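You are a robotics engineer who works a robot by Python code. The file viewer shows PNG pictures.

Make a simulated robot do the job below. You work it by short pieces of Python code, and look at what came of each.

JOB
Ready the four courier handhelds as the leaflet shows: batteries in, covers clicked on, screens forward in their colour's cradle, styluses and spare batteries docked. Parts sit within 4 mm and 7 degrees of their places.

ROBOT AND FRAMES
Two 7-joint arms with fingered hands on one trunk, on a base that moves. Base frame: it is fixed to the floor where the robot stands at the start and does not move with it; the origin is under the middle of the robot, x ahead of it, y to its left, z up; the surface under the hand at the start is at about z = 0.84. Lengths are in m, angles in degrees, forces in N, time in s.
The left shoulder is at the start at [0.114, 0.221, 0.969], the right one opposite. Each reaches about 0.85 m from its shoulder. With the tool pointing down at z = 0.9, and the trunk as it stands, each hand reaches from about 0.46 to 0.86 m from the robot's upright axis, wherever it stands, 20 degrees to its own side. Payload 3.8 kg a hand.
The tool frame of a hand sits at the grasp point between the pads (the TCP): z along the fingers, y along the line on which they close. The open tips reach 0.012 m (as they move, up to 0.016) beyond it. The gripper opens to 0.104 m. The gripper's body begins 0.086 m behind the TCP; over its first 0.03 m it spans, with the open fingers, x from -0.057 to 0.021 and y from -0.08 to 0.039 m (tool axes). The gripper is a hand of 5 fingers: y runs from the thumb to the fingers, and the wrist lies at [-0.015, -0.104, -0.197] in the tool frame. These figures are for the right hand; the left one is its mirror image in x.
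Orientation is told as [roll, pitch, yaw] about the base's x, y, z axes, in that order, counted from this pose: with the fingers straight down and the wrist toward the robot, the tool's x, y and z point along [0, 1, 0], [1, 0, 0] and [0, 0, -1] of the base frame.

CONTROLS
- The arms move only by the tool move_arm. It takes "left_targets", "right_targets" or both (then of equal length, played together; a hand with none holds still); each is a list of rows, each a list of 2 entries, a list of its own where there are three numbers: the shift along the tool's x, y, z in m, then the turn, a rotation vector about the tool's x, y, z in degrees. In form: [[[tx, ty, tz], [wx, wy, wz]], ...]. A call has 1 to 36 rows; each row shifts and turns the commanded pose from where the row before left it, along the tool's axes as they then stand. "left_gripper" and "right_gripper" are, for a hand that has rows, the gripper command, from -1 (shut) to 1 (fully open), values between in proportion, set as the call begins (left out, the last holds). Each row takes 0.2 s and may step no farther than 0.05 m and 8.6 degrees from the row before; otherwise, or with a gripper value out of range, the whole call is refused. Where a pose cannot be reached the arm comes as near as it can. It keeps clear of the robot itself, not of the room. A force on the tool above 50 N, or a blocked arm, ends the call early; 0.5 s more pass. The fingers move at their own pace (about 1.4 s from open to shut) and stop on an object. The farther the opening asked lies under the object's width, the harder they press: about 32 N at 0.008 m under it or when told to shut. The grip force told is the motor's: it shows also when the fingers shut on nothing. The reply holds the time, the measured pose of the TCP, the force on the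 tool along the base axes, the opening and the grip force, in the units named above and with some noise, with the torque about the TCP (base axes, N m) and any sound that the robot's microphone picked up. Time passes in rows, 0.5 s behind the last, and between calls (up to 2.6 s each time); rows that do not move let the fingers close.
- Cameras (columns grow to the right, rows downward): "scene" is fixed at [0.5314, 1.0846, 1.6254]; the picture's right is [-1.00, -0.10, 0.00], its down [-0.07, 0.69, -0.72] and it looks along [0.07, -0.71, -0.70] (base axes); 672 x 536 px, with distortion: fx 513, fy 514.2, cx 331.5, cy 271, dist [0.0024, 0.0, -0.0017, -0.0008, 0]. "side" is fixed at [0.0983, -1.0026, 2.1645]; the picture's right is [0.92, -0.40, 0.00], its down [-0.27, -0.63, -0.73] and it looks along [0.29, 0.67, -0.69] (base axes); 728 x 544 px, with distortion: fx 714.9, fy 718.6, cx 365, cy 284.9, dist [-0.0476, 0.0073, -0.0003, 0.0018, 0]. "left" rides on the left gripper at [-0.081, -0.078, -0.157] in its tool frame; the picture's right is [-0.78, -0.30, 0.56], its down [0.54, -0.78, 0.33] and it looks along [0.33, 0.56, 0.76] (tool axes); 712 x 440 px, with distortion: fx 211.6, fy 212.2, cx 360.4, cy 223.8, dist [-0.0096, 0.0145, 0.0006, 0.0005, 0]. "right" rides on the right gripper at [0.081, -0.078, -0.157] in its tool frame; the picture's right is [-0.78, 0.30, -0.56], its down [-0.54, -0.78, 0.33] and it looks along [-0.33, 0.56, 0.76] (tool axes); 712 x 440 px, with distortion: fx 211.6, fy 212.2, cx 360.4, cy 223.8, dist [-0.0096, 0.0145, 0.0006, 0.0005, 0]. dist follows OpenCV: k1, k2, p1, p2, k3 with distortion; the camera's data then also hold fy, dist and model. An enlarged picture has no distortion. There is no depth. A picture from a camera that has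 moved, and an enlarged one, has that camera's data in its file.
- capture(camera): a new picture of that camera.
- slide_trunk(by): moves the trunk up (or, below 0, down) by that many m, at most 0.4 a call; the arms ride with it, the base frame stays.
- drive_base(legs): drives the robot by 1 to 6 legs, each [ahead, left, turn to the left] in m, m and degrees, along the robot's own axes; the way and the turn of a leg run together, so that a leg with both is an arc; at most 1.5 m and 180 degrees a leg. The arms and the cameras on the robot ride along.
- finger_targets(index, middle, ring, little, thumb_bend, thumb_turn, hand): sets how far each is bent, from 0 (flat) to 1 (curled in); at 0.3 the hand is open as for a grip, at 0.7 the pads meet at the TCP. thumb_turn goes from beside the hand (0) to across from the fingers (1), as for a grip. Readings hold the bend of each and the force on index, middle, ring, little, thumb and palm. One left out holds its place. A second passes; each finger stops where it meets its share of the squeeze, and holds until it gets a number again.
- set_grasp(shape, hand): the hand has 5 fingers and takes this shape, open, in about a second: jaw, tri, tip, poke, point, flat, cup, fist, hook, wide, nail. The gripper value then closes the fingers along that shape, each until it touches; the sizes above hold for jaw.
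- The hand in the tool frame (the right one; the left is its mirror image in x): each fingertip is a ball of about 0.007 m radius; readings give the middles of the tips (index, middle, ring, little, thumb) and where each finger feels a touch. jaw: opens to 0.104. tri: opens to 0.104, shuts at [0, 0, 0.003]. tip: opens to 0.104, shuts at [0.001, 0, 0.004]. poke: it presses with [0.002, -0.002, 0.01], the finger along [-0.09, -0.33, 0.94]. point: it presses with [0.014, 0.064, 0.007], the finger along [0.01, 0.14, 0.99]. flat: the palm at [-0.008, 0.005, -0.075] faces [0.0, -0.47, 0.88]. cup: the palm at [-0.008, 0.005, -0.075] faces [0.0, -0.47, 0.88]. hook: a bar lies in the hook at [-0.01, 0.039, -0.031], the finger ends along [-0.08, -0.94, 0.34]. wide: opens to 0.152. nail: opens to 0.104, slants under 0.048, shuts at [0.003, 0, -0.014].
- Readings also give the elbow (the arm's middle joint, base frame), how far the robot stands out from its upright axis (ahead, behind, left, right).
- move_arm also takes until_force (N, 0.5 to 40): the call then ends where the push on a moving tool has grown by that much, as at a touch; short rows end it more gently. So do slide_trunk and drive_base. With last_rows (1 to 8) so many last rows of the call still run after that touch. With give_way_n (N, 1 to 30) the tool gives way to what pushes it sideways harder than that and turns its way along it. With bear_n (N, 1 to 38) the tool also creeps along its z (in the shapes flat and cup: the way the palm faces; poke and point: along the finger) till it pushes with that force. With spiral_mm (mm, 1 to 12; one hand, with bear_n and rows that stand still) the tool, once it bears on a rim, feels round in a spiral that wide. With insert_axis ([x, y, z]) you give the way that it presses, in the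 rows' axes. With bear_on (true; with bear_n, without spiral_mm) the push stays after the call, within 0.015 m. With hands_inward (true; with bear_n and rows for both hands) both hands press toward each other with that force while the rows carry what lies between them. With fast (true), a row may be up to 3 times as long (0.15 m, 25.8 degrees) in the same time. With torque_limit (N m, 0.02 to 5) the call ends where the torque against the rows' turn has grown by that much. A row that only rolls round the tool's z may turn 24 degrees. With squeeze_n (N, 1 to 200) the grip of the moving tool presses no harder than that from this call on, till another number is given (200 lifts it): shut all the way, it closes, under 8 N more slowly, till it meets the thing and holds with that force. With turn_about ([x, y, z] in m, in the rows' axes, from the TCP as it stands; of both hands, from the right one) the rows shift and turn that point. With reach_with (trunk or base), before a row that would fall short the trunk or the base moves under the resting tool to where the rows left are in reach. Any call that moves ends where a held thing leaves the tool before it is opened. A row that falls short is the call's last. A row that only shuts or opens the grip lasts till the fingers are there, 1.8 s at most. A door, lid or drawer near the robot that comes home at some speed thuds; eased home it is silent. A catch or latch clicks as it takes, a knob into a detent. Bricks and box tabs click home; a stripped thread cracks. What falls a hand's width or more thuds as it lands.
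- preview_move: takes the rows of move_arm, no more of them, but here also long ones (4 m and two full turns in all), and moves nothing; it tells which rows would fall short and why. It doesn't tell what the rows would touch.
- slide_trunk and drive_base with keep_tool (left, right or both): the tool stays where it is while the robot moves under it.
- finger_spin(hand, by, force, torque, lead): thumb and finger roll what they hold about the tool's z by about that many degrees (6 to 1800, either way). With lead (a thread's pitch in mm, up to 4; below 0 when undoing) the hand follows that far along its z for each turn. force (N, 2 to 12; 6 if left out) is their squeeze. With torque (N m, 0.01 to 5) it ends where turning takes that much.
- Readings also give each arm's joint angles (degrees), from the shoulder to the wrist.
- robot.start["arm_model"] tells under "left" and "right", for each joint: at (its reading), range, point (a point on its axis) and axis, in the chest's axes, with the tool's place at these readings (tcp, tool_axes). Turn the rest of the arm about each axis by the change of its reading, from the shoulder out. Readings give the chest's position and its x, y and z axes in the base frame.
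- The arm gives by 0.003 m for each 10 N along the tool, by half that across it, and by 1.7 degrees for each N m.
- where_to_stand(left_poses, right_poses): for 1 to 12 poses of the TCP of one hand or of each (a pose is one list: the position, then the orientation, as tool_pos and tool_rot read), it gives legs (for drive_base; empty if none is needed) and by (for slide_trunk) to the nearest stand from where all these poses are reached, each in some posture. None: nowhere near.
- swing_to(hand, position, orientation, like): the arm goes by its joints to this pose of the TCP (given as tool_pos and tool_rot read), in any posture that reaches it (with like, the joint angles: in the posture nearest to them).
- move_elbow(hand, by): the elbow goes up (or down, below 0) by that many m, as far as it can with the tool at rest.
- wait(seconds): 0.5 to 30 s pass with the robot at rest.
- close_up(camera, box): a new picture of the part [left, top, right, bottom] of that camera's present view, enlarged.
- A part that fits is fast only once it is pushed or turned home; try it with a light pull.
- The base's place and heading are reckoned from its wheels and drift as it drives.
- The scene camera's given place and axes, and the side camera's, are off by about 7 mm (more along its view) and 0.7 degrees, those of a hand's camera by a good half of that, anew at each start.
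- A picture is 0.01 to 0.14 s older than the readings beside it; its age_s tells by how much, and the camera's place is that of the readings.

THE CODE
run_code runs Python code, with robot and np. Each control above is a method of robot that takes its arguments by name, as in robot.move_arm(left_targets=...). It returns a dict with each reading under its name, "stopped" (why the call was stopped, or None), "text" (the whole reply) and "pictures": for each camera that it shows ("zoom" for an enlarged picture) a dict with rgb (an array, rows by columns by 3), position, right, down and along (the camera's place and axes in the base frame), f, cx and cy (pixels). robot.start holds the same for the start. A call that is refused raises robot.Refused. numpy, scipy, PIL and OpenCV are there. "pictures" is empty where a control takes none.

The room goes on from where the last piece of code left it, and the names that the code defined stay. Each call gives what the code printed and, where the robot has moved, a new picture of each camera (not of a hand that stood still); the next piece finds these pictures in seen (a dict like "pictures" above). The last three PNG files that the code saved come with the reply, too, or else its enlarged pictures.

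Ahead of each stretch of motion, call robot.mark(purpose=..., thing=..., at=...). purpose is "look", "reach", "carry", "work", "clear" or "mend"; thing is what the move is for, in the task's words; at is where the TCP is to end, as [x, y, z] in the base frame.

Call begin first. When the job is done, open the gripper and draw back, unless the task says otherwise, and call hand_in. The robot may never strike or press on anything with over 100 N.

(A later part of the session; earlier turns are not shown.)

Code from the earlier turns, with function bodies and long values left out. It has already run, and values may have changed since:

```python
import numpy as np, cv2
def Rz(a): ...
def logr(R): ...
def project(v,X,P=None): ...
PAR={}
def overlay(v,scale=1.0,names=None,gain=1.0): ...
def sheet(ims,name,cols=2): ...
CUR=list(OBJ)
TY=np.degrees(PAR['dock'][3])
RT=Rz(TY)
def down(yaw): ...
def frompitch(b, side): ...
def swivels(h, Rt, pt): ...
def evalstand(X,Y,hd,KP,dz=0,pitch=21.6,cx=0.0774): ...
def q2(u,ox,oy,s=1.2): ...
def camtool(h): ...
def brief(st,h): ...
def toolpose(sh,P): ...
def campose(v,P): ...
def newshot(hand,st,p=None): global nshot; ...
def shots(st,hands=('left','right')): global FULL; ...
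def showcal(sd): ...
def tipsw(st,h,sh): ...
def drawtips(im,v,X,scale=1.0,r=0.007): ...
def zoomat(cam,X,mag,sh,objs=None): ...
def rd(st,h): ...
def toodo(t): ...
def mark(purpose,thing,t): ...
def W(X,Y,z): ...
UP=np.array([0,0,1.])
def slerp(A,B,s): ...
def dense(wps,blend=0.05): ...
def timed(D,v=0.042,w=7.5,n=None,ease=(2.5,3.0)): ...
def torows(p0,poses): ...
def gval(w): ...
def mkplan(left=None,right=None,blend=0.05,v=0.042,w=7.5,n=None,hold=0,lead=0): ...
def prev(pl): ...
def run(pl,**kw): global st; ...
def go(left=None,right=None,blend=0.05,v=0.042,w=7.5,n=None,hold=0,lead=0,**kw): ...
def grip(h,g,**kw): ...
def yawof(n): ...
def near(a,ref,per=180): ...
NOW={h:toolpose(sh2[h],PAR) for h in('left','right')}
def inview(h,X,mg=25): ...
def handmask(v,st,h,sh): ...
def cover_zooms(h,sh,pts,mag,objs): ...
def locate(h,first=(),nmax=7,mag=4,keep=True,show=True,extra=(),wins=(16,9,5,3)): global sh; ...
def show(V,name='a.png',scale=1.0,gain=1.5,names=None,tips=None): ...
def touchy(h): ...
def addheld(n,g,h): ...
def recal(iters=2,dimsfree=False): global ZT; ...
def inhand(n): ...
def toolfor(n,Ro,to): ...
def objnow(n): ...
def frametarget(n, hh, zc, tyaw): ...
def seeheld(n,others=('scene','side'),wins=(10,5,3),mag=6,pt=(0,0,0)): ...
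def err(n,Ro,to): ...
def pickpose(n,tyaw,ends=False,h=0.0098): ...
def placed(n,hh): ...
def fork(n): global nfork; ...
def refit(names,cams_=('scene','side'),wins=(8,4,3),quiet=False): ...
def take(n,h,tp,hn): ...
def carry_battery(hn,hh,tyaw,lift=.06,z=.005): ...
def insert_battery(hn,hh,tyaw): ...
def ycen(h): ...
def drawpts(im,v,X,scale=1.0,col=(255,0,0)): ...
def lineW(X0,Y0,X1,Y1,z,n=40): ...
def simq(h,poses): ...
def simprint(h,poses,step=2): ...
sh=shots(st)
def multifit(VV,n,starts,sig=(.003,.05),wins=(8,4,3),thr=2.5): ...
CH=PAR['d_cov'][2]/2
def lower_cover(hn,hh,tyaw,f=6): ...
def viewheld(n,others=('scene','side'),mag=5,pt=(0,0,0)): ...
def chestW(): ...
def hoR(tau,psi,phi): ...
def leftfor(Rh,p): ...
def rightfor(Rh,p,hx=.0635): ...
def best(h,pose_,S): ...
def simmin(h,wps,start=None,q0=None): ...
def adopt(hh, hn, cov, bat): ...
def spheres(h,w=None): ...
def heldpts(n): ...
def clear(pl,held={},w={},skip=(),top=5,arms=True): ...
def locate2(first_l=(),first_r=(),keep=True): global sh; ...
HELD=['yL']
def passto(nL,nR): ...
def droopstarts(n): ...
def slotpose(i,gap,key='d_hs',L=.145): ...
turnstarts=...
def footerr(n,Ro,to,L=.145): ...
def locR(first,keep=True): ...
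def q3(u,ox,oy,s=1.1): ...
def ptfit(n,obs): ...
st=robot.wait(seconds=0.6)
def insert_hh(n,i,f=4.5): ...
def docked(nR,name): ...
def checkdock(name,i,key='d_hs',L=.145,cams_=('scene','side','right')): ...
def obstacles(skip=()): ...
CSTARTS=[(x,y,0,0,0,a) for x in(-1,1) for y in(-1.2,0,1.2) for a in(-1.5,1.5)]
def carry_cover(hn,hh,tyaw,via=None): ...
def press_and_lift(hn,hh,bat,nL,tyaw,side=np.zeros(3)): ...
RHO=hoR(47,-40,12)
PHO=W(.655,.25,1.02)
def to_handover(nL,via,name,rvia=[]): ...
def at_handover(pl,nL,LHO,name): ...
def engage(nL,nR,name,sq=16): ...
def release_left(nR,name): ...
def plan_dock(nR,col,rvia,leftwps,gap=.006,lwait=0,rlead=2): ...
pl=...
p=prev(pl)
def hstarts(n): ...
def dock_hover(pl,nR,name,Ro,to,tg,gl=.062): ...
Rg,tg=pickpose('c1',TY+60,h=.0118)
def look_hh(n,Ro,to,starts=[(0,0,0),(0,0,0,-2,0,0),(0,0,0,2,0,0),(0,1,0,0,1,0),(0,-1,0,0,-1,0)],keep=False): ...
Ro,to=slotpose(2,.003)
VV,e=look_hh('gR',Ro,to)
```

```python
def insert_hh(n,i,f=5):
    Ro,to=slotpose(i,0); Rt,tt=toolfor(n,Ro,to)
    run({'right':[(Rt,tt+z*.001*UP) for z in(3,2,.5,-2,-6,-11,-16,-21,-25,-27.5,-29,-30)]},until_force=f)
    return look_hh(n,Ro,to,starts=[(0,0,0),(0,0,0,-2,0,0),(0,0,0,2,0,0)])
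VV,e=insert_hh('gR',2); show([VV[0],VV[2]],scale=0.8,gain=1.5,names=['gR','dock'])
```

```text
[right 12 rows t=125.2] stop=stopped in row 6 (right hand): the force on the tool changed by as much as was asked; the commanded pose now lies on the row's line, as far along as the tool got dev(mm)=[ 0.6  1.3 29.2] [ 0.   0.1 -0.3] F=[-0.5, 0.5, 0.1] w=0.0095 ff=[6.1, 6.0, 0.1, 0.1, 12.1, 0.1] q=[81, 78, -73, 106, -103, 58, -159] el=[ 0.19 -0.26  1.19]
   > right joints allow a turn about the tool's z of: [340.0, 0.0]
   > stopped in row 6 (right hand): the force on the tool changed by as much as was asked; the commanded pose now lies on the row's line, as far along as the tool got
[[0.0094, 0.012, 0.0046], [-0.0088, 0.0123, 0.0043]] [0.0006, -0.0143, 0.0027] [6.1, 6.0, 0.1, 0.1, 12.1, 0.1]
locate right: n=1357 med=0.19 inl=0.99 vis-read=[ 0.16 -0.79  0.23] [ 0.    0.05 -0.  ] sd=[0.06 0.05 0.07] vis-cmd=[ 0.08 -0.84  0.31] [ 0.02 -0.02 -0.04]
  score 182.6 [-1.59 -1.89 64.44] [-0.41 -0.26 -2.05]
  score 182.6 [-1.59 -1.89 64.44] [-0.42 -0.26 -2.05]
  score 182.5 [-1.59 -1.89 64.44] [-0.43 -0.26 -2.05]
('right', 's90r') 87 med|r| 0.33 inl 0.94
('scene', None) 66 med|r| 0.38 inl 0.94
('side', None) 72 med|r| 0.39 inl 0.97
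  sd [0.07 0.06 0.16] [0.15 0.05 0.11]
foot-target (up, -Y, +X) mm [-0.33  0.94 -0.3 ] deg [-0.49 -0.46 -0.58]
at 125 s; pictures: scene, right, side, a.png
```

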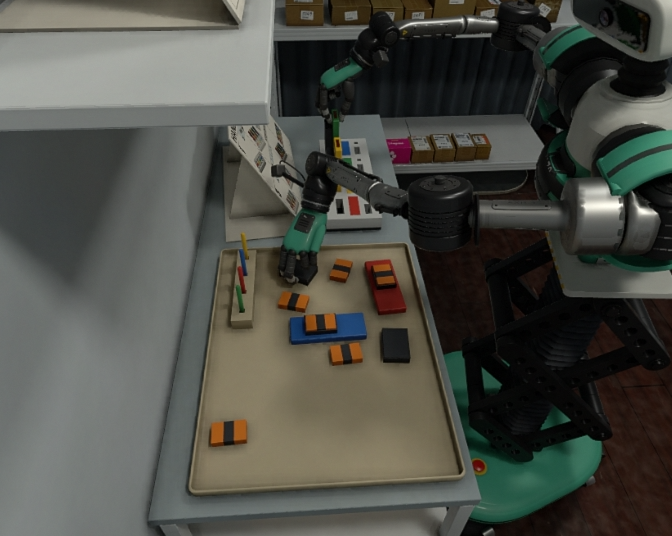

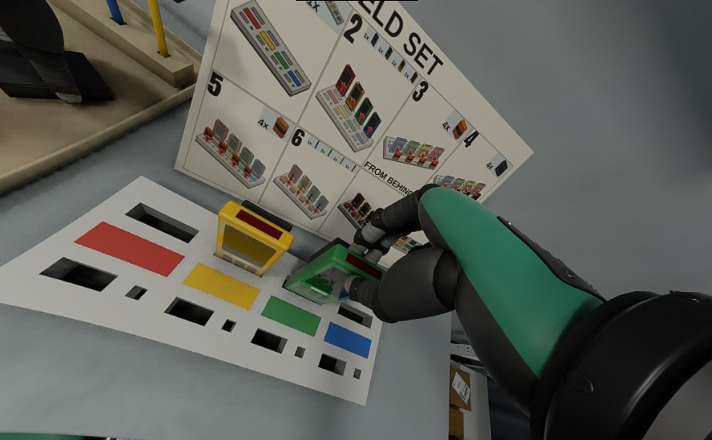

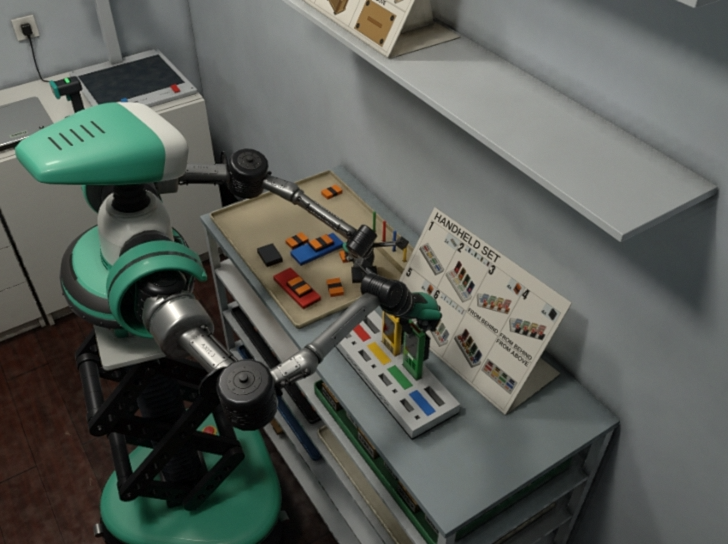

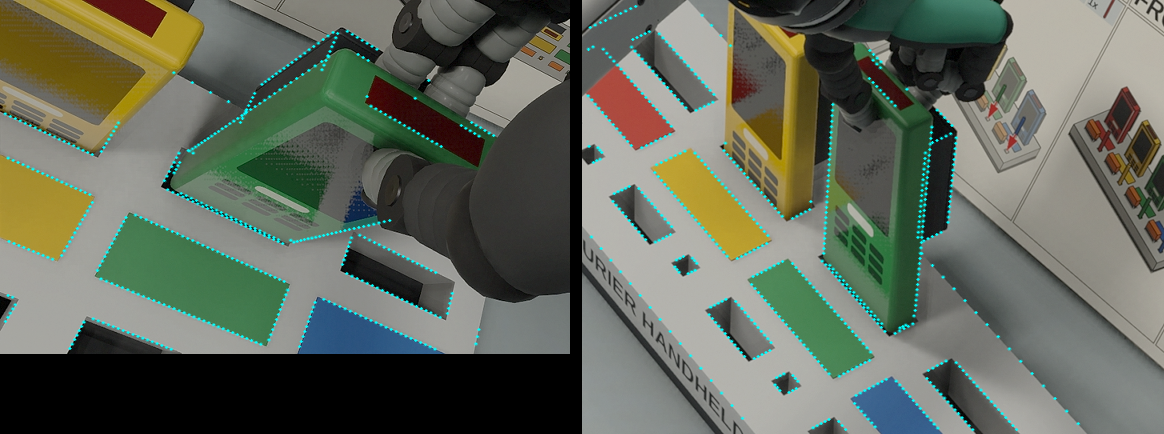

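```python
Ro,to=slotpose(2,0); X=to-.0725*UP
def crop(v,X,w=170,h=110,s=2.6,names=None,gain=1.6):
    u=project(v,X)[0]; im=overlay(v,s,names=names,gain=gain); x0=int(max(0,(u[0]-w)*s)); y0=int(max(0,(u[1]-h)*s)); return im[y0:y0+int(2*h*s),x0:x0+int(2*w*s)]
va=zoomat('right',X,6,sh,CUR+HELD); vb=zoomat('side',X,6,sh,CUR+HELD)
sheet([crop(va,X,names=['dock']),crop(vb,X,names=['dock'])],'a.png')
```

```text
at 125 s; pictures: a.png
```

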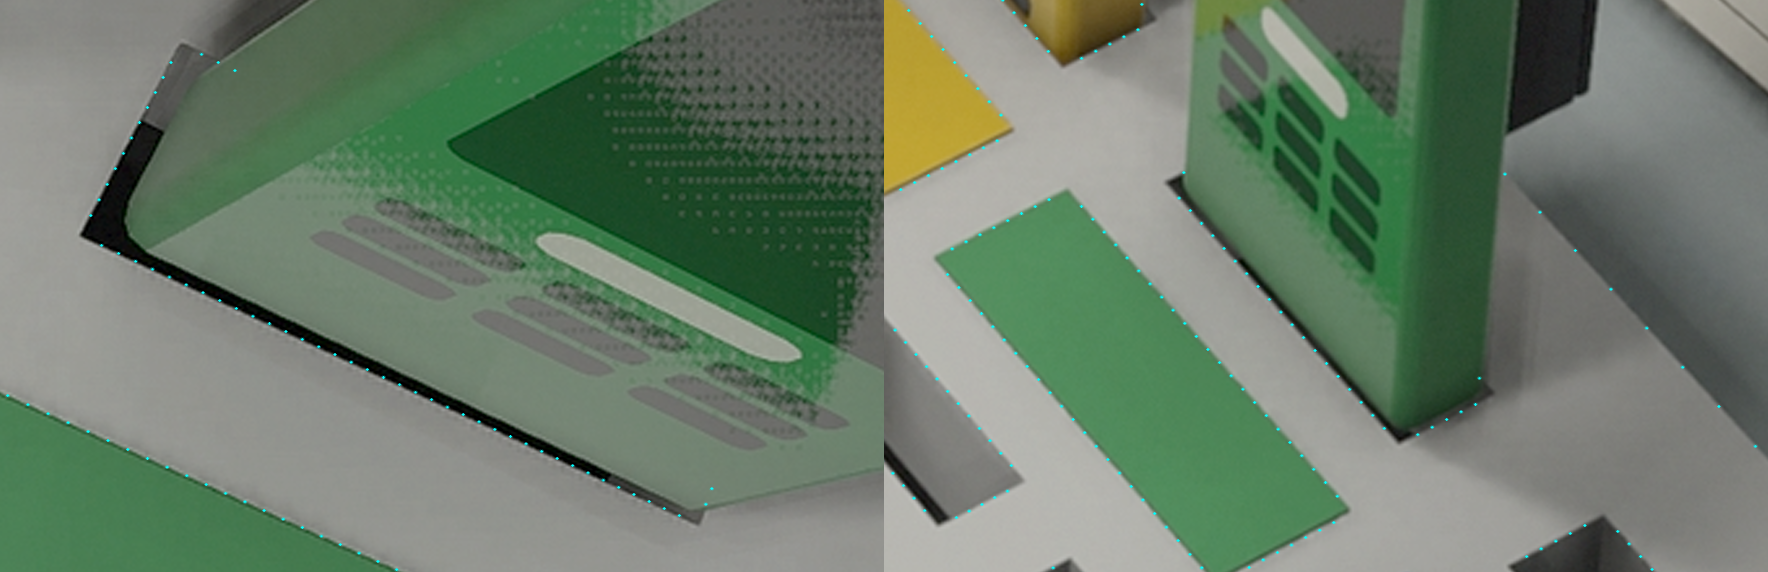

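```python
Ro,to=slotpose(2,.0012); mark('mend','green handheld',toolfor('gR',Ro,to)[1]); Rt,tt=toolfor('gR',Ro,to)
run({'right':[(NOW['right'][0],NOW['right'][1]+.0015*UP),(Rt,tt),(Rt,tt)]})
VV,e=look_hh('gR',Ro,to,starts=[(0,0,0),(0.5,0,0,0,0,.5)])
def pushin(n,i,e,depth=30,f=5,key='d_hs',L=.145,gain=0.75):
    # shift only (no turn) so that the foot is centred, then straight down
    Ro,to=slotpose(i,0,key,L); R,t=NOW['right']; Rn,tn=objnow(n); foot=tn-Rn[:,0]*L/2; d=(to-Ro[:,0]*L/2)-foot; h=-d[2]; d[2]=0; t1=t+gain*d
    zs=[h,max(h-.001,.0003)]+[z*.001 for z in(-1,-3,-7,-12,-17,-22,-25.5,-28,-29.5) if -z<depth]+[-depth*.001]
    run({'right':[(R,t1+(z-h)*UP) for z in zs]},until_force=f)
if abs(e[1])<1.2e-3 and abs(e[2])<1.2e-3:
    mark('carry','green handheld',tt-.029*UP); pushin('gR',2,e); Ro,to=slotpose(2,0); VV,e=look_hh('gR',Ro,to,starts=[(0,0,0)])
show([VV[0],VV[2]],scale=0.8,gain=1.5,names=['gR','dock'])
```

```text
[right 3 rows t=126.0] stop=None dev(mm)=[-0.6  0.1 -0.6] [-0.1  0.1 -0. ] F=[0.5, 0.8, -2.0] w=0.0095 ff=[6.0, 6.1, 0.0, 0.0, 12.0, 0.0] q=[81, 79, -73, 106, -102, 57, -160] el=[ 0.18 -0.26  1.19]
   > right joints allow a turn about the tool's z of: [340.0, 0.0]
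[[0.0094, 0.012, 0.0046], [-0.0088, 0.0123, 0.0043]] [0.0006, -0.0143, 0.0027] [6.0, 6.1, 0.0, 0.0, 12.0, 0.0]
locate right: n=1372 med=0.21 inl=0.98 vis-read=[-0.12 -0.71  0.06] [0.02 0.   0.03] sd=[0.06 0.05 0.07] vis-cmd=[-0.89 -1.04 -0.62] [-0.13  0.   -0.06]
  score 160.9 [-1.8  -1.47 64.78] [-0.16  0.08 -2.2 ]
  score 156.9 [-1.8  -1.48 64.82] [-0.13  0.06 -2.19]
('right', 's92r') 85 med|r| 0.63 inl 0.80
('scene', None) 67 med|r| 0.54 inl 0.85
('side', None) 77 med|r| 0.40 inl 0.87
  sd [0.08 0.07 0.18] [0.17 0.08 0.11]
foot-target (up, -Y, +X) mm [-0.95  1.56 -0.23] deg [ 0.2   0.33 -0.27]
at 126 s; pictures: scene, side, a.png
```

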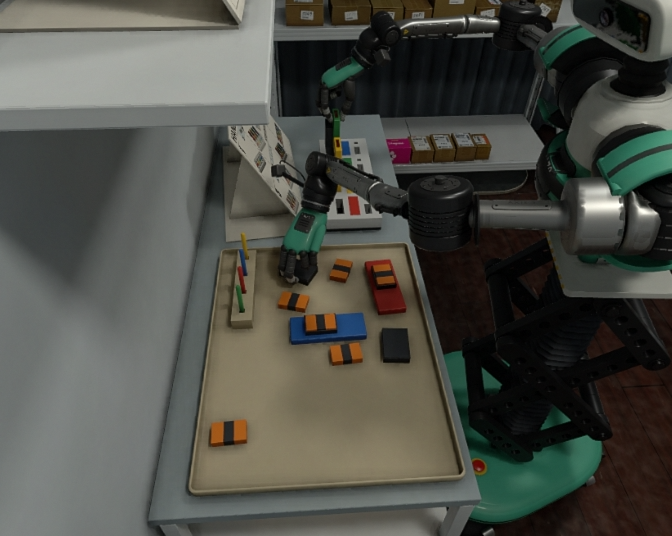

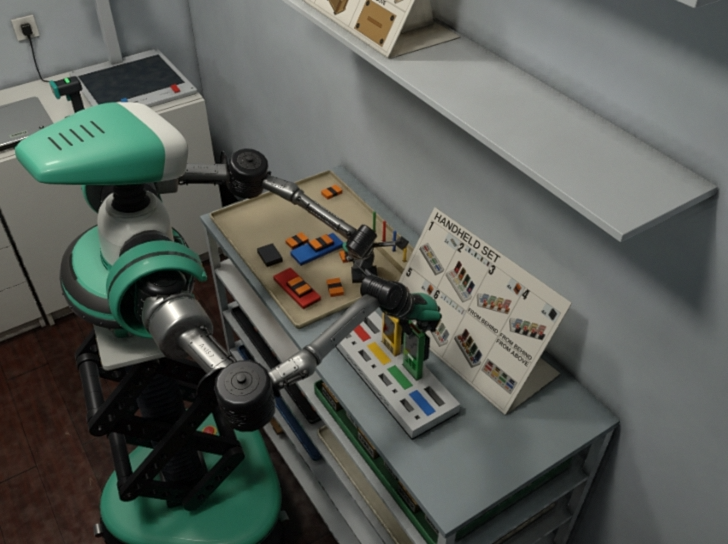

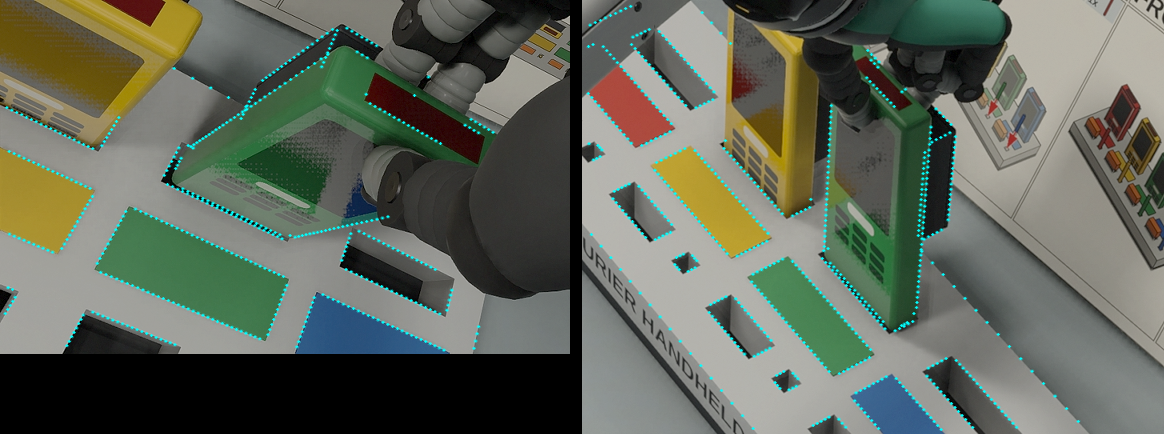

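```python
def cornerin(n,i,steps,key='d_hs',L=.145,f=5,h='right'):
    Ro,to=slotpose(i,0,key,L); foot0=to-Ro[:,0]*L/2; Yv=-Ro[:,1]; P=[]
    for a,y,z in steps:
        R=Ro@Rz(a); P.append(toolfor(n,R,foot0+y*.001*Yv+z*.001*UP+R[:,0]*L/2))
    run({h:P},until_force=f)
STEPS=[(-1.3,-1.6,1.7),(-2.8,-1.6,1.3),(-2.8,-1.6,-.2),(-2.8,.7,-.7),(-2.8,.7,-1.0),(-2.4,.7,-3),(-1.6,.5,-7),(-.8,.2,-12),(0,0,-17),(0,0,-22),(0,0,-25.5),(0,0,-28),(0,0,-29.5),(0,0,-30.5)]
mark('carry','green handheld',tt-.029*UP); cornerin('gR',2,STEPS)
Ro,to=slotpose(2,0); VV,e=look_hh('gR',Ro,to,starts=[(0,0,0),(1,0,0,0,0,1),(-1,0,0,0,0,-1)]); show([VV[0],VV[2]],scale=0.8,gain=1.5,names=['gR','dock'])
```

```text
[right 14 rows t=129.1] stop=None dev(mm)=[1.  0.4 3.2] [-0.4 -0.2  0.3] F=[0.1, 0.5, 1.8] w=0.0095 ff=[6.3, 5.4, 0.1, 0.0, 11.9, 0.0] q=[78, 79, -74, 106, -104, 53, -159] el=[ 0.18 -0.26  1.19]
   > right joints allow a turn about the tool's z of: [340.0, 0.0]
[[0.0094, 0.012, 0.0046], [-0.0088, 0.0118, 0.004]] [0.0006, -0.0143, 0.0027] [6.3, 5.4, 0.1, 0.0, 11.9, 0.0]
locate right: n=1281 med=0.27 inl=0.98 vis-read=[-0.11  0.02 -0.65] [0.02 0.11 0.01] sd=[0.05 0.04 0.07] vis-cmd=[-0.47 -0.14 -1.27] [ 0.14  0.   -0.03]
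  score 133.1 [-1.92 -1.69 64.27] [ 0.03 -0.22 -1.93]
  score 133.1 [-1.92 -1.69 64.27] [ 0.03 -0.22 -1.92]
  score 133.1 [-1.92 -1.69 64.26] [ 0.04 -0.21 -1.93]
('right', 's94r') 64 med|r| 0.31 inl 0.83
('scene', None) 52 med|r| 0.23 inl 0.94
('side', None) 55 med|r| 0.51 inl 0.91
  sd [0.09 0.09 0.2 ] [0.19 0.11 0.14]
foot-target (up, -Y, +X) mm [-28.04   0.35   0.36] deg [ 0.47 -0.11 -0.03]
at 129 s; pictures: scene, right, side, a.png
```

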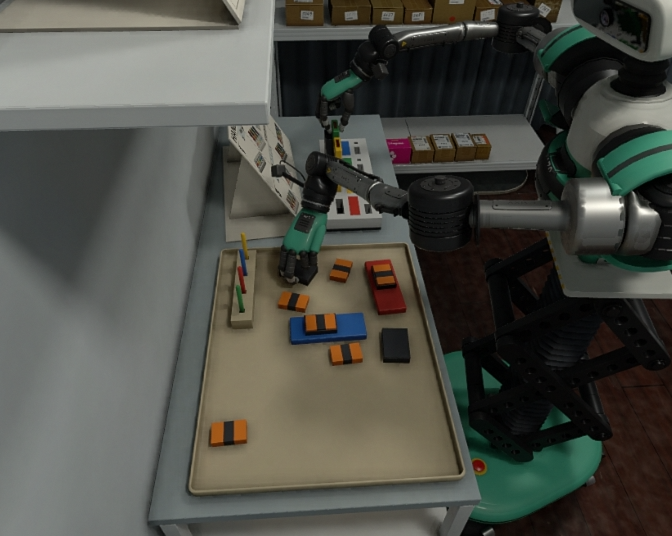

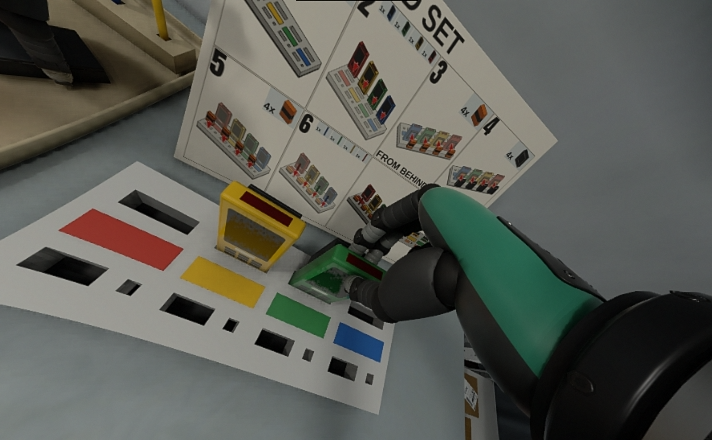

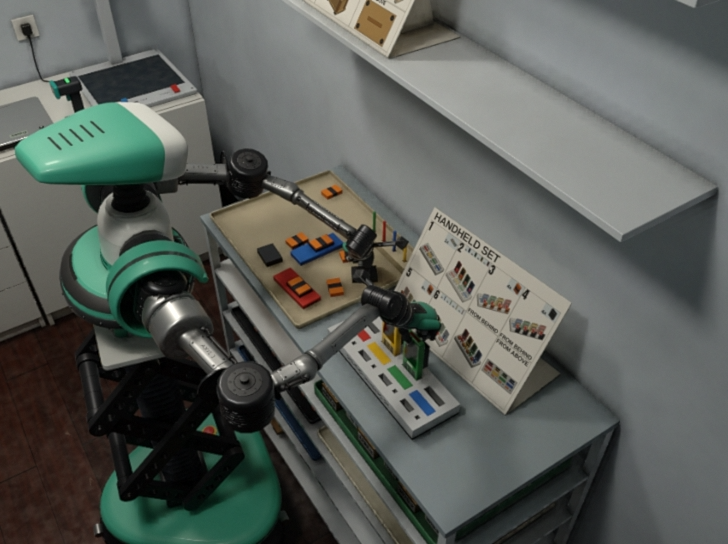

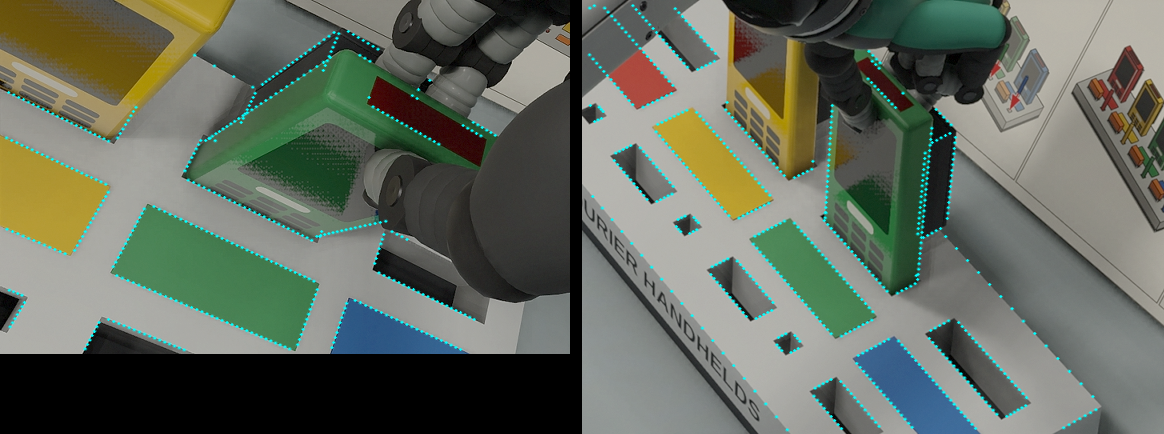

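```python
docked('gR','Gd'); mark('clear','green handheld',NOW['right'][1]+.05*UP)
grip('right',gval(.040))
def carry_cover(hn,hh,tyaw,via=None,right=None):
    Ro,to=frametarget(hn,hh,0.014+CH+.004,tyaw); Rt,tt=toolfor(hn,Ro,to); R0_,t0_=NOW['left']
    pl=mkplan(left=[(R0_,t0_+.055*UP)]+(via or [])+[(Rt,tt+.028*UP),(Rt,tt)],right=right,blend=.03,hold=2); clear(pl,held={'left':hn},top=6); p=prev(pl); print(p.split('\n')[0])
    if not p.startswith('every'): raise Exception('not in reach')
    mark('carry','cover',tt-.018*UP); run(pl); print(st['left_fingertips'])
    VO=locate2(first_l=[to]); VV=viewheld(hn); g=multifit(VV,hn,CSTARTS); err(hn,Ro,to); show(VV[:2],scale=1.1,gain=2.0,names=[hn,hh])
carry_cover('c1h','blue',TY+90,right=[(NOW['right'][0],NOW['right'][1]+.055*UP)])
VV=checkdock('Gd',2)
```

```text
[right 1 rows t=131.0] stop=None dev(mm)=[-0.8 -0.5 -1. ] [0.2 0.  0. ] F=[0.5, 0.0, 0.9] w=0.0382 ff=[0.0, 0.0, 0.0, 0.0, 0.1, 0.0] q=[78, 79, -74, 106, -104, 53, -159] el=[ 0.18 -0.26  1.19]
   > right joints allow a turn about the tool's z of: [340.0, 0.0]
clearance: l/bb held 4mm@8; l/blue held 7mm@8; r/Gd hand3 7mm@0; l/table held 11mm@0; l/b7 hand4 22mm@0; l/leaflet hand22 25mm@0
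every row is in reach
[left 11 rows t=133.4] stop=None dev(mm)=[ 1.6 -1.3  0.4] [0.1 0.  0.1] F=[0.1, -0.3, -0.4] w=0.0419 ff=[7.9, 7.8, 0.0, 0.0, 15.8, 0.1] q=[96, 25, -110, 81, 80, -106, 158] el=[0.5  0.52 1.2 ]
[right 11 rows t=133.4] stop=None dev(mm)=[ 1.   1.  -1.8] [0.2 0.  0. ] F=[0.1, -0.4, -0.5] w=0.0382 ff=[0.0, 0.0, 0.0, 0.1, 0.1, 0.0] q=[83, 78, -70, 105, -100, 61, -160] el=[ 0.19 -0.26  1.19]
   > left joints allow a turn about the tool's z of: [130.0, -20.0]
   > right joints allow a turn about the tool's z of: [180.0, 0.0]
[[-0.0083, 0.027, 0.004], [0.0091, 0.0276, 0.0042], [0.0252, -0.0039, -0.0651], [0.0377, -0.0064, -0.071], [-0.0004, -0.0314, 0.0033]]
locate left: n=392 med=0.25 inl=0.87 vis-read=[-0.54 -0.32  0.45] [-0.06  0.02  0.02] sd=[0.07 0.05 0.15] vis-cmd=[ 1.08 -1.11  0.91] [0.12 0.06 0.07]
locate right: n=1349 med=0.26 inl=0.97 vis-read=[ 0.01 -0.94  0.67] [0.07 0.   0.02] sd=[0.06 0.05 0.08] vis-cmd=[ 0.08  0.36 -1.43] [0.03 0.1  0.04]
  score 100.6 [ 0.68 -1.81  6.19] [-0.21  0.52 -0.29]
  score 100.5 [ 0.69 -1.8   6.2 ] [-0.21  0.52 -0.31]
  score 100.5 [ 0.68 -1.81  6.19] [-0.21  0.51 -0.29]
  score 100.3 [ 0.69 -1.8   6.2 ] [-0.23  0.53 -0.31]
('left', 's95l') 85 med|r| 0.51 inl 0.94
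('scene', None) 31 med|r| 0.49 inl 0.90
('side', None) 38 med|r| 0.38 inl 0.97
  sd [0.07 0.09 0.17] [0.47 0.31 0.17]
part-target in target axes: mm [-0.15  1.27  1.15] deg [-0.33  0.49 -0.23]
  score 181.2 [629.75 -71.49 925.21] [0.17 0.11 0.04]
  score 181.2 [629.74 -71.49 925.21] [0.18 0.1  0.04]
  score 181.1 [629.74 -71.49 925.21] [0.17 0.1  0.04]
('scene', None) 66 med|r| 0.25 inl 0.97
('side', None) 82 med|r| 0.46 inl 0.99
('right', 's96r') 76 med|r| 0.39 inl 0.93
  sd [0.1  0.12 0.16] [0.19 0.11 0.16]
Gd off its place (up,-Y,+X) mm [0.26 0.38 0.31] deg [0.64 0.   0.01]
at 133 s; pictures: scene, right, left, side, a.png
```

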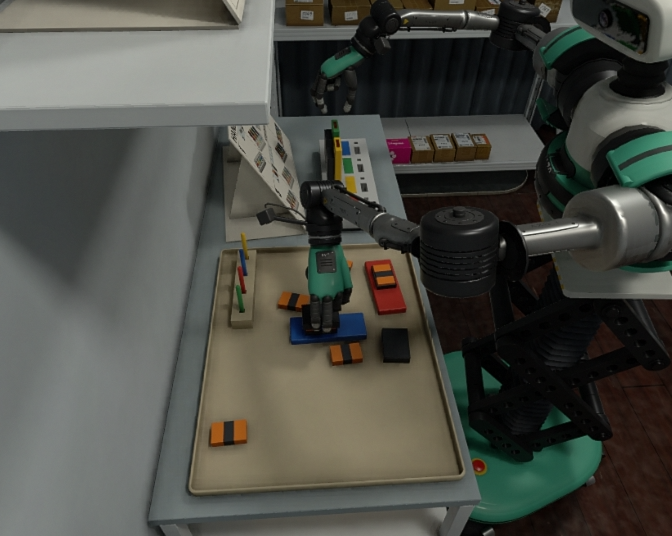

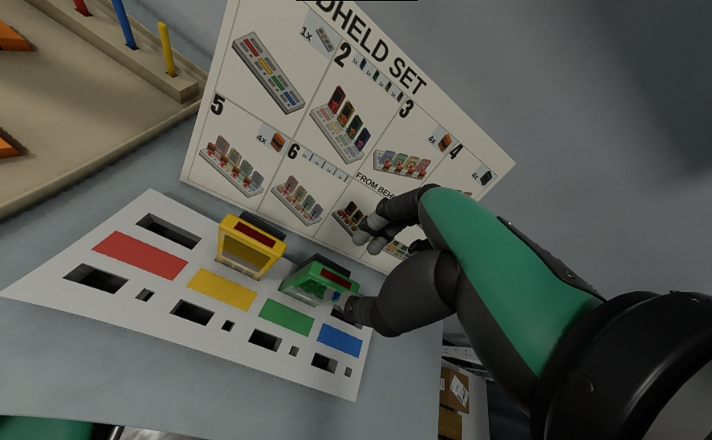

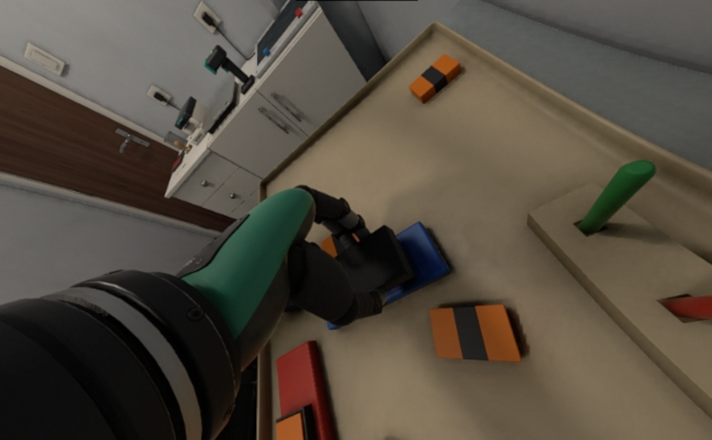

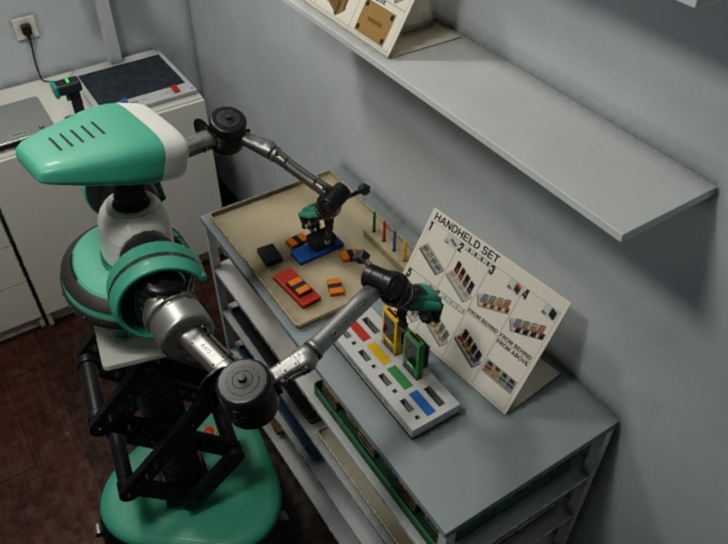

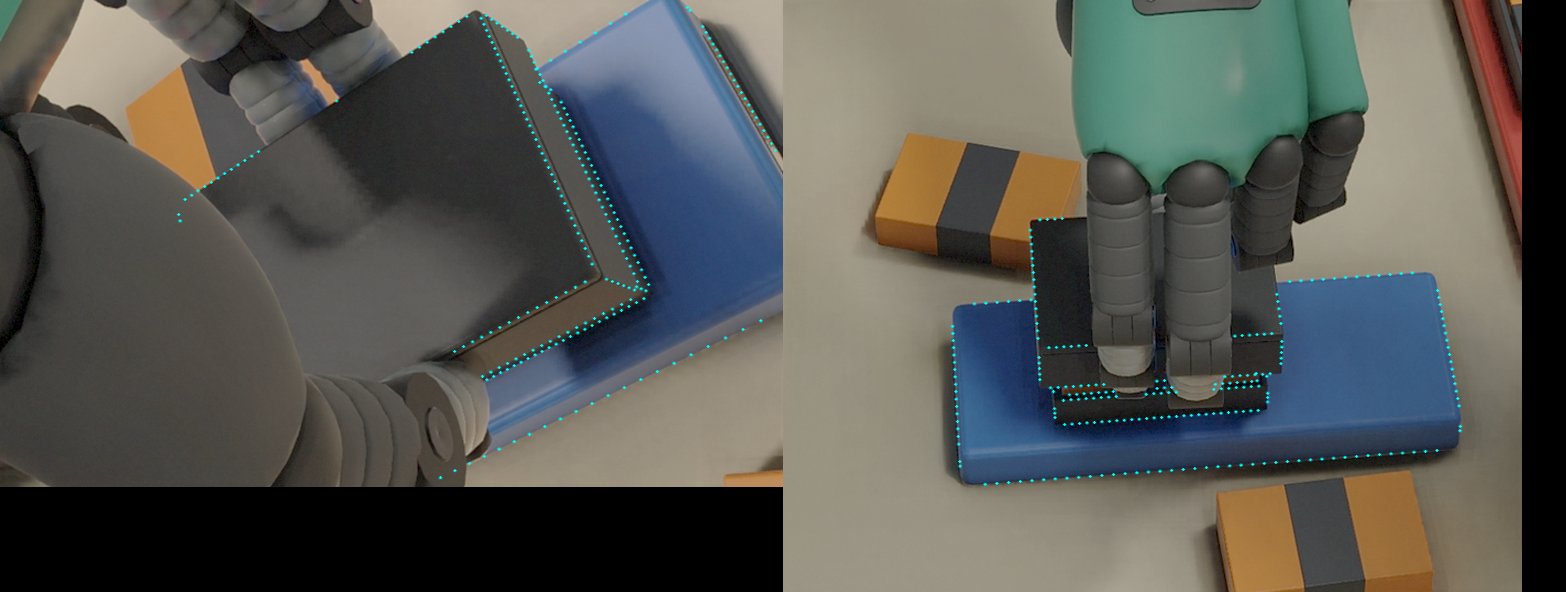

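```python
import inspect
ok=press_and_lift('c1h','blue','bb','bL',TY+90); print(ok)
```

```text
[left 11 rows t=135.9] stop=None dev(mm)=[-0.7  0.9  1.7] [-0.2 -0.1 -0.2] F=[0.3, -0.2, 2.8] w=0.042 ff=[8.1, 7.7, 0.0, 0.0, 16.1, 0.0] q=[94, 24, -111, 79, 80, -103, 157] el=[0.51 0.52 1.19]
   > left joints allow a turn about the tool's z of: [130.0, -20.0]
   > heard: snap
locate left: n=361 med=0.33 inl=0.84 vis-read=[-0.02 -0.19 -0.45] [-0.13  0.02 -0.  ] sd=[0.05 0.04 0.14] vis-cmd=[ 0.34 -0.67 -0.51] [ 0.16  0.06 -0.05]
part-target in target axes: mm [ 0.26 -0.32 -0.77] deg [ 0.03 -0.01 -0.23]
  score 93.2 [ 0.96 -1.87  5.64] [-0.84  0.13 -0.65]
  score 86.4 [ 0.96 -1.89  5.68] [-0.56  0.2  -0.57]
('left', 's97l') 83 med|r| 0.54 inl 0.72
('scene', None) 30 med|r| 0.52 inl 0.90
('side', None) 37 med|r| 0.31 inl 0.95
  sd [0.07 0.11 0.18] [0.52 0.39 0.2 ]
part-target in target axes: mm [ 0.53 -0.25 -0.22] deg [-0.6  -0.4  -0.59]
[left 6 rows t=137.3] stop=None dev(mm)=[-0.4  0.2 -1.6] [-0.1 -0.   0.5] F=[0.4, 0.3, -2.1] w=0.0417 ff=[7.9, 7.1, 0.1, 0.0, 15.0, 0.1] q=[95, 25, -110, 81, 80, -105, 158] el=[0.5  0.52 1.2 ]
   > left joints allow a turn about the tool's z of: [130.0, -20.0]
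locate left: n=269 med=0.22 inl=0.98 vis-read=[0.02 0.17 0.36] [-0.09  0.04  0.01] sd=[0.06 0.06 0.17] vis-cmd=[-0.5   0.53 -0.91] [0.03 0.09 0.43]
  score 232.5 [13.25 -2.02 23.9 ] [-0.47 -2.14  1.04]
  score 230.5 [13.25 -2.01 23.89] [-0.45 -2.14  1.05]
  score 75.4 [14.84 -1.9  37.02] [2.37 1.64 0.45]
('left', 's99l') 121 med|r| 0.51 inl 0.81
('scene', None) 129 med|r| 0.47 inl 0.88
('side', None) 80 med|r| 0.47 inl 1.00
  sd [0.05 0.08 0.09] [0.28 0.12 0.09]
True
at 137 s; pictures: scene, left, side, a.png
```

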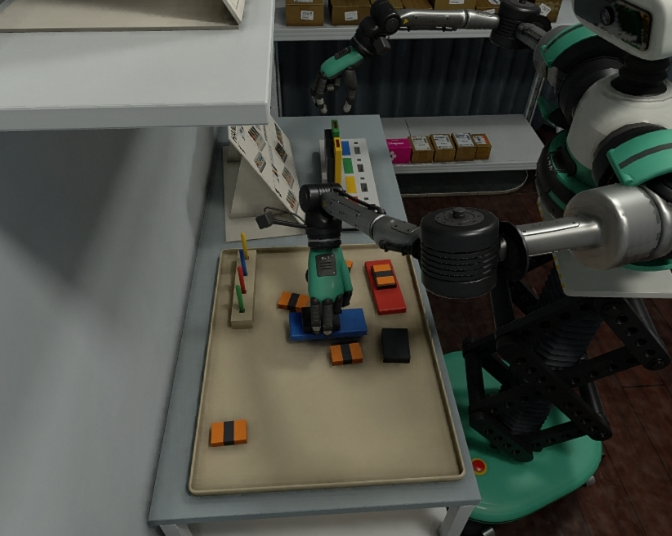

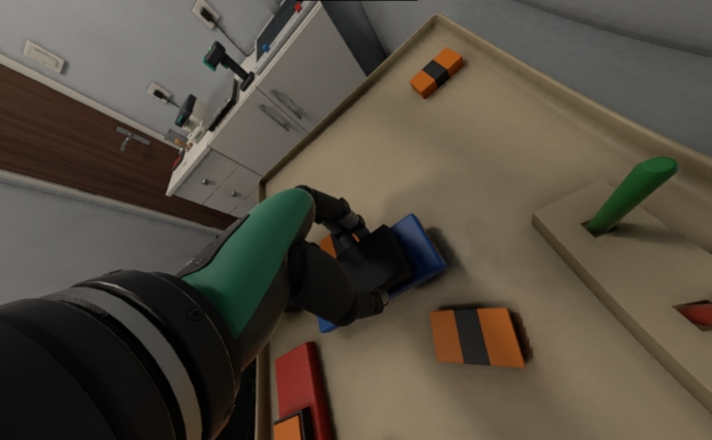

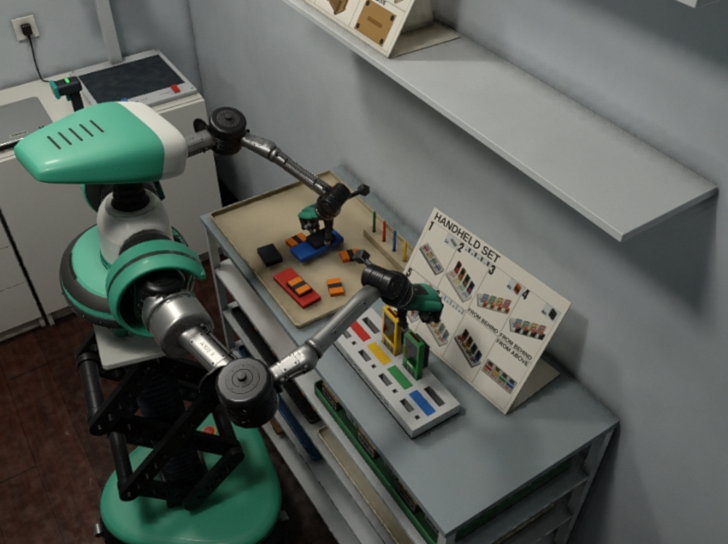

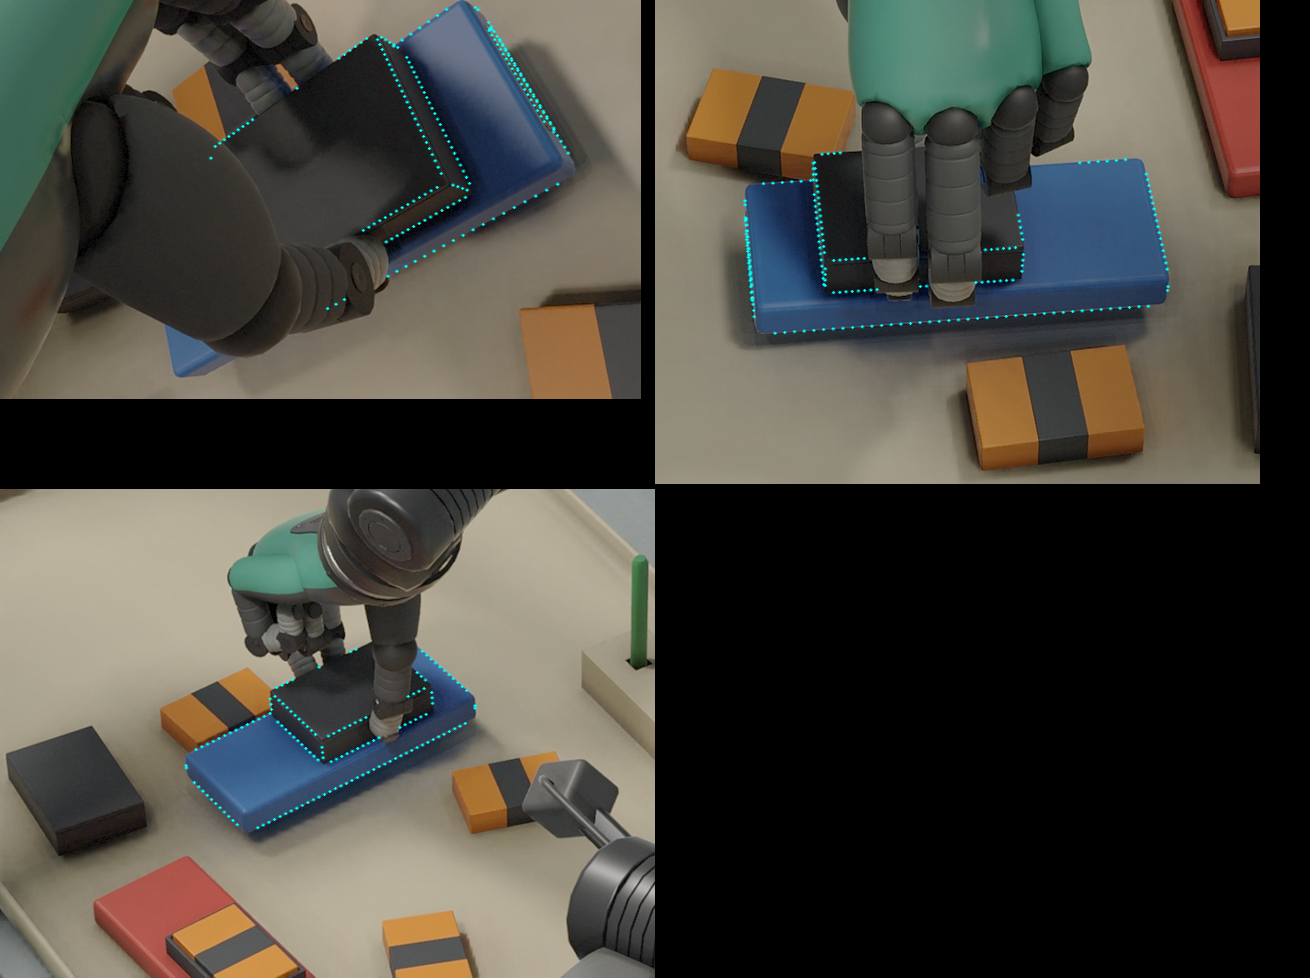

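```python
LHO=toolfor('bL',RHO,PHO)
print('left now',NOW['left'][1]@RT,'LHO',LHO[1]@RT, np.degrees(logr(LHO[0]@NOW['left'][0].T))@RT)
RG=rightfor(RHO,PHO); print('right now',NOW['right'][1]@RT,'RG',RG[1]@RT,(RG[1]+RHO[:,0]*.036)@RT,np.degrees(logr(RG[0]@NOW['right'][0].T))@RT)
print(RT.T@RHO)
pl,ok,LHO=to_handover('bL',[(.15,W(0,0,.08))],'blue handheld')
simprint('left',pl['left']); simprint('right',pl['right'])
```

```text
left now [0.6711 0.3502 0.89  ] LHO [0.6651 0.2509 1.0455] [ -55.2398  -12.783  -120.0944]
right now [ 0.6102 -0.1729  1.0428] RG [0.6346 0.2106 1.0654] [0.623  0.1883 1.0912] [ 26.8491 -34.2097  42.0679]
[[-0.3219  0.7493  0.5787]
 [-0.6202 -0.6287  0.4691]
 [ 0.7154 -0.2079  0.6671]]
clearance: l/b6 held 18mm@0; l/table held 21mm@0; lr 68-8 27mm@20; l/b7 held 28mm@0; l/c2 held 32mm@0; l/red held 36mm@0; r/Gd hand8 41mm@0
0 [  87   57  -89  118  -92    7 -172] err 0.0008 mg 0 el [ 0.28 -0.23  1.18] wr [0.51 0.01 1.16]
every row is in reach
0 [  97   26 -110   83   80 -104  156] err 0.0000 mg 11 el [0.5  0.52 1.2 ] wr [0.66 0.25 1.1 ]
2 [ 103   33 -109   94   79 -101  148] err 0.0000 mg 14 el [0.49 0.56 1.23] wr [0.64 0.27 1.15]
4 [ 106   40 -106  102   76  -96  138] err 0.0000 mg 19 el [0.48 0.59 1.24] wr [0.62 0.3  1.19]
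6 [ 105   46 -103  107   73  -88  127] err 0.0000 mg 27 el [0.46 0.61 1.24] wr [0.61 0.32 1.2 ]
8 [103  51 -98 110  72 -80 115] err 0.0000 mg 34 el [0.45 0.64 1.23] wr [0.6  0.34 1.21]
10 [ 99  55 -94 110  75 -72 100] err 0.0000 mg 34 el [0.44 0.65 1.22] wr [0.61 0.37 1.21]
12 [ 95  57 -89 109  81 -64  83] err 0.0000 mg 35 el [0.43 0.66 1.2 ] wr [0.62 0.39 1.21]
14 [ 91  57 -85 104  90 -59  64] err 0.0000 mg 40 el [0.43 0.66 1.19] wr [0.64 0.4  1.21]
16 [ 86  55 -79  98 102 -58  43] err 0.0000 mg 46 el [0.44 0.65 1.18] wr [0.66 0.41 1.2 ]
18 [ 81  51 -73  90 112 -62  25] err 0.0000 mg 52 el [0.45 0.64 1.16] wr [0.69 0.42 1.2 ]
20 [ 78  48 -69  87 113 -65  18] err 0.0000 mg 50 el [0.45 0.62 1.15] wr [0.7  0.41 1.19]
21 [ 78  48 -68  87 113 -65  19] err 0.0000 mg 50 el [0.45 0.62 1.15] wr [0.7  0.41 1.19]
0 [  82   78  -71  106 -100   60 -160] err 0.0000 mg 12 el [ 0.18 -0.26  1.19] wr [ 0.5  -0.19  1.24]
2 [  82   79  -71  110  -99   55 -160] err 0.0000 mg 12 el [ 0.18 -0.26  1.19] wr [ 0.49 -0.18  1.23]
4 [  81   79  -71  113  -98   50 -160] err 0.0000 mg 12 el [ 0.18 -0.26  1.19] wr [ 0.49 -0.16  1.23]
6 [  80   78  -71  116  -97   45 -160] err 0.0000 mg 12 el [ 0.18 -0.26  1.19] wr [ 0.48 -0.14  1.22]
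8 [  79   77  -71  119  -97   39 -161] err 0.0000 mg 11 el [ 0.19 -0.26  1.19] wr [ 0.48 -0.11  1.21]
10 [  78   74  -72  120  -97   34 -162] err 0.0000 mg 10 el [ 0.2  -0.26  1.18] wr [ 0.48 -0.09  1.2 ]
12 [  78   71  -73  121  -97   29 -163] err 0.0000 mg 9 el [ 0.21 -0.26  1.18] wr [ 0.48 -0.07  1.19]
14 [  78   68  -75  121  -98   23 -164] err 0.0000 mg 8 el [ 0.23 -0.25  1.17] wr [ 0.49 -0.05  1.18]
16 [  79   63  -77  120  -97   18 -167] err 0.0000 mg 5 el [ 0.25 -0.24  1.17] wr [ 0.5  -0.03  1.17]
18 [  81   59  -81  119  -94   12 -171] err 0.0000 mg 1 el [ 0.27 -0.23  1.16] wr [ 0.51 -0.    1.16]
20 [  90   57  -93  118  -91    5 -172] err 0.0007 mg 0 el [ 0.28 -0.23  1.19] wr [0.51 0.01 1.16]
21 [  92   57  -94  118  -91    5 -172] err 0.0007 mg 0 el [ 0.28 -0.23  1.19] wr [0.51 0.01 1.16]
at 137 s; pictures: scene, side
```

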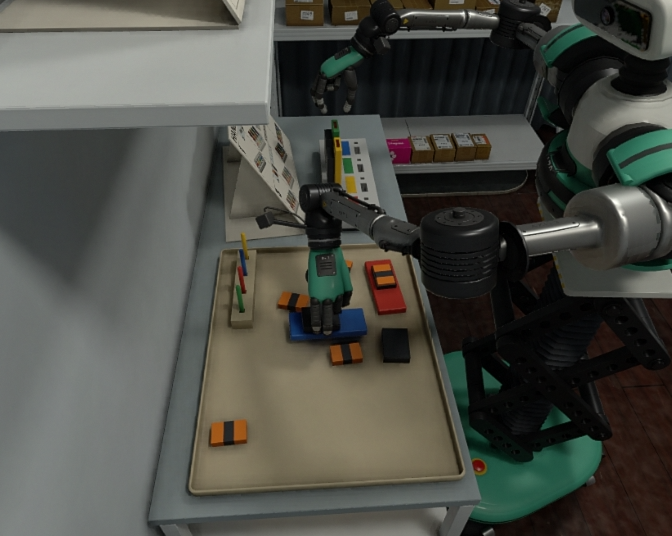

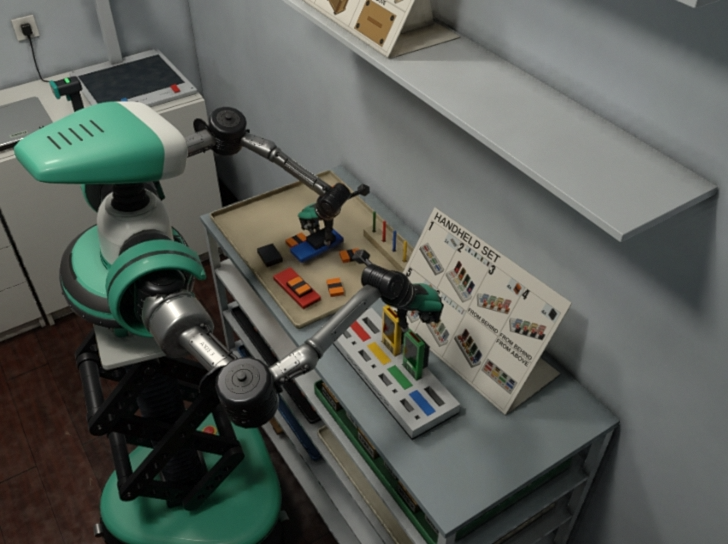

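```python
at_handover(pl,'bL',LHO,'blue handheld')
```

```text
[left 22 rows t=142.2] stop=None dev(mm)=[-0.5  0.7 -0.7] [-0.1 -0.4 -0.1] F=[-0.5, -0.4, -2.3] w=0.0414 ff=[7.4, 8.5, 0.0, 0.1, 15.4, 0.0] q=[90, 50, -83, 87, 122, -59, 16] el=[0.46 0.64 1.19]
[right 22 rows t=142.2] stop=None dev(mm)=[0.5 0.7 0.7] [ 0.1  0.1 -0.5] F=[-0.2, 0.3, 0.8] w=0.042 ff=[0.0, 0.0, 0.0, 0.1, 0.1, 0.0] q=[84, 57, -85, 118, -95, 9, -170] el=[ 0.28 -0.22  1.17]
   > left joints allow a turn about the tool's z of: [90.0, -120.0]
   > right joints allow a turn about the tool's z of: [0.0, 0.0]
locate left: n=446 med=0.22 inl=0.97 vis-read=[-0.01  0.45 -0.03] [ 0.01 -0.04 -0.06] sd=[0.41 0.32 0.52] vis-cmd=[-0.06  0.72 -0.14] [-0.07 -0.3   0.01]
locate right: n=484 med=0.17 inl=0.92 vis-read=[ 1.05  0.22 -0.58] [ 0.08  0.05 -0.02] sd=[0.36 0.27 0.25] vis-cmd=[1.23 0.86 0.14] [ 0.08  0.14 -0.42]
  score 220.2 [14.3  -1.37 23.62] [-0.76 -0.76 -0.88]
  score 219.7 [14.31 -1.37 23.62] [-0.75 -0.77 -0.88]
  score 219.3 [14.31 -1.37 23.62] [-0.74 -0.77 -0.88]
('left', 's101l') 113 med|r| 0.52 inl 0.84
('right', 's102r') 68 med|r| 0.21 inl 0.97
('scene', None) 100 med|r| 0.48 inl 0.95
('side', None) 12 med|r| 1.03 inl 0.50
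  sd [0.05 0.06 0.07] [0.2  0.07 0.07]
part-target in target axes: mm [-1.63  0.43  0.63] deg [-0.09  1.48 -2.1 ]
at 142 s; pictures: scene, right, left, side, a.png
```

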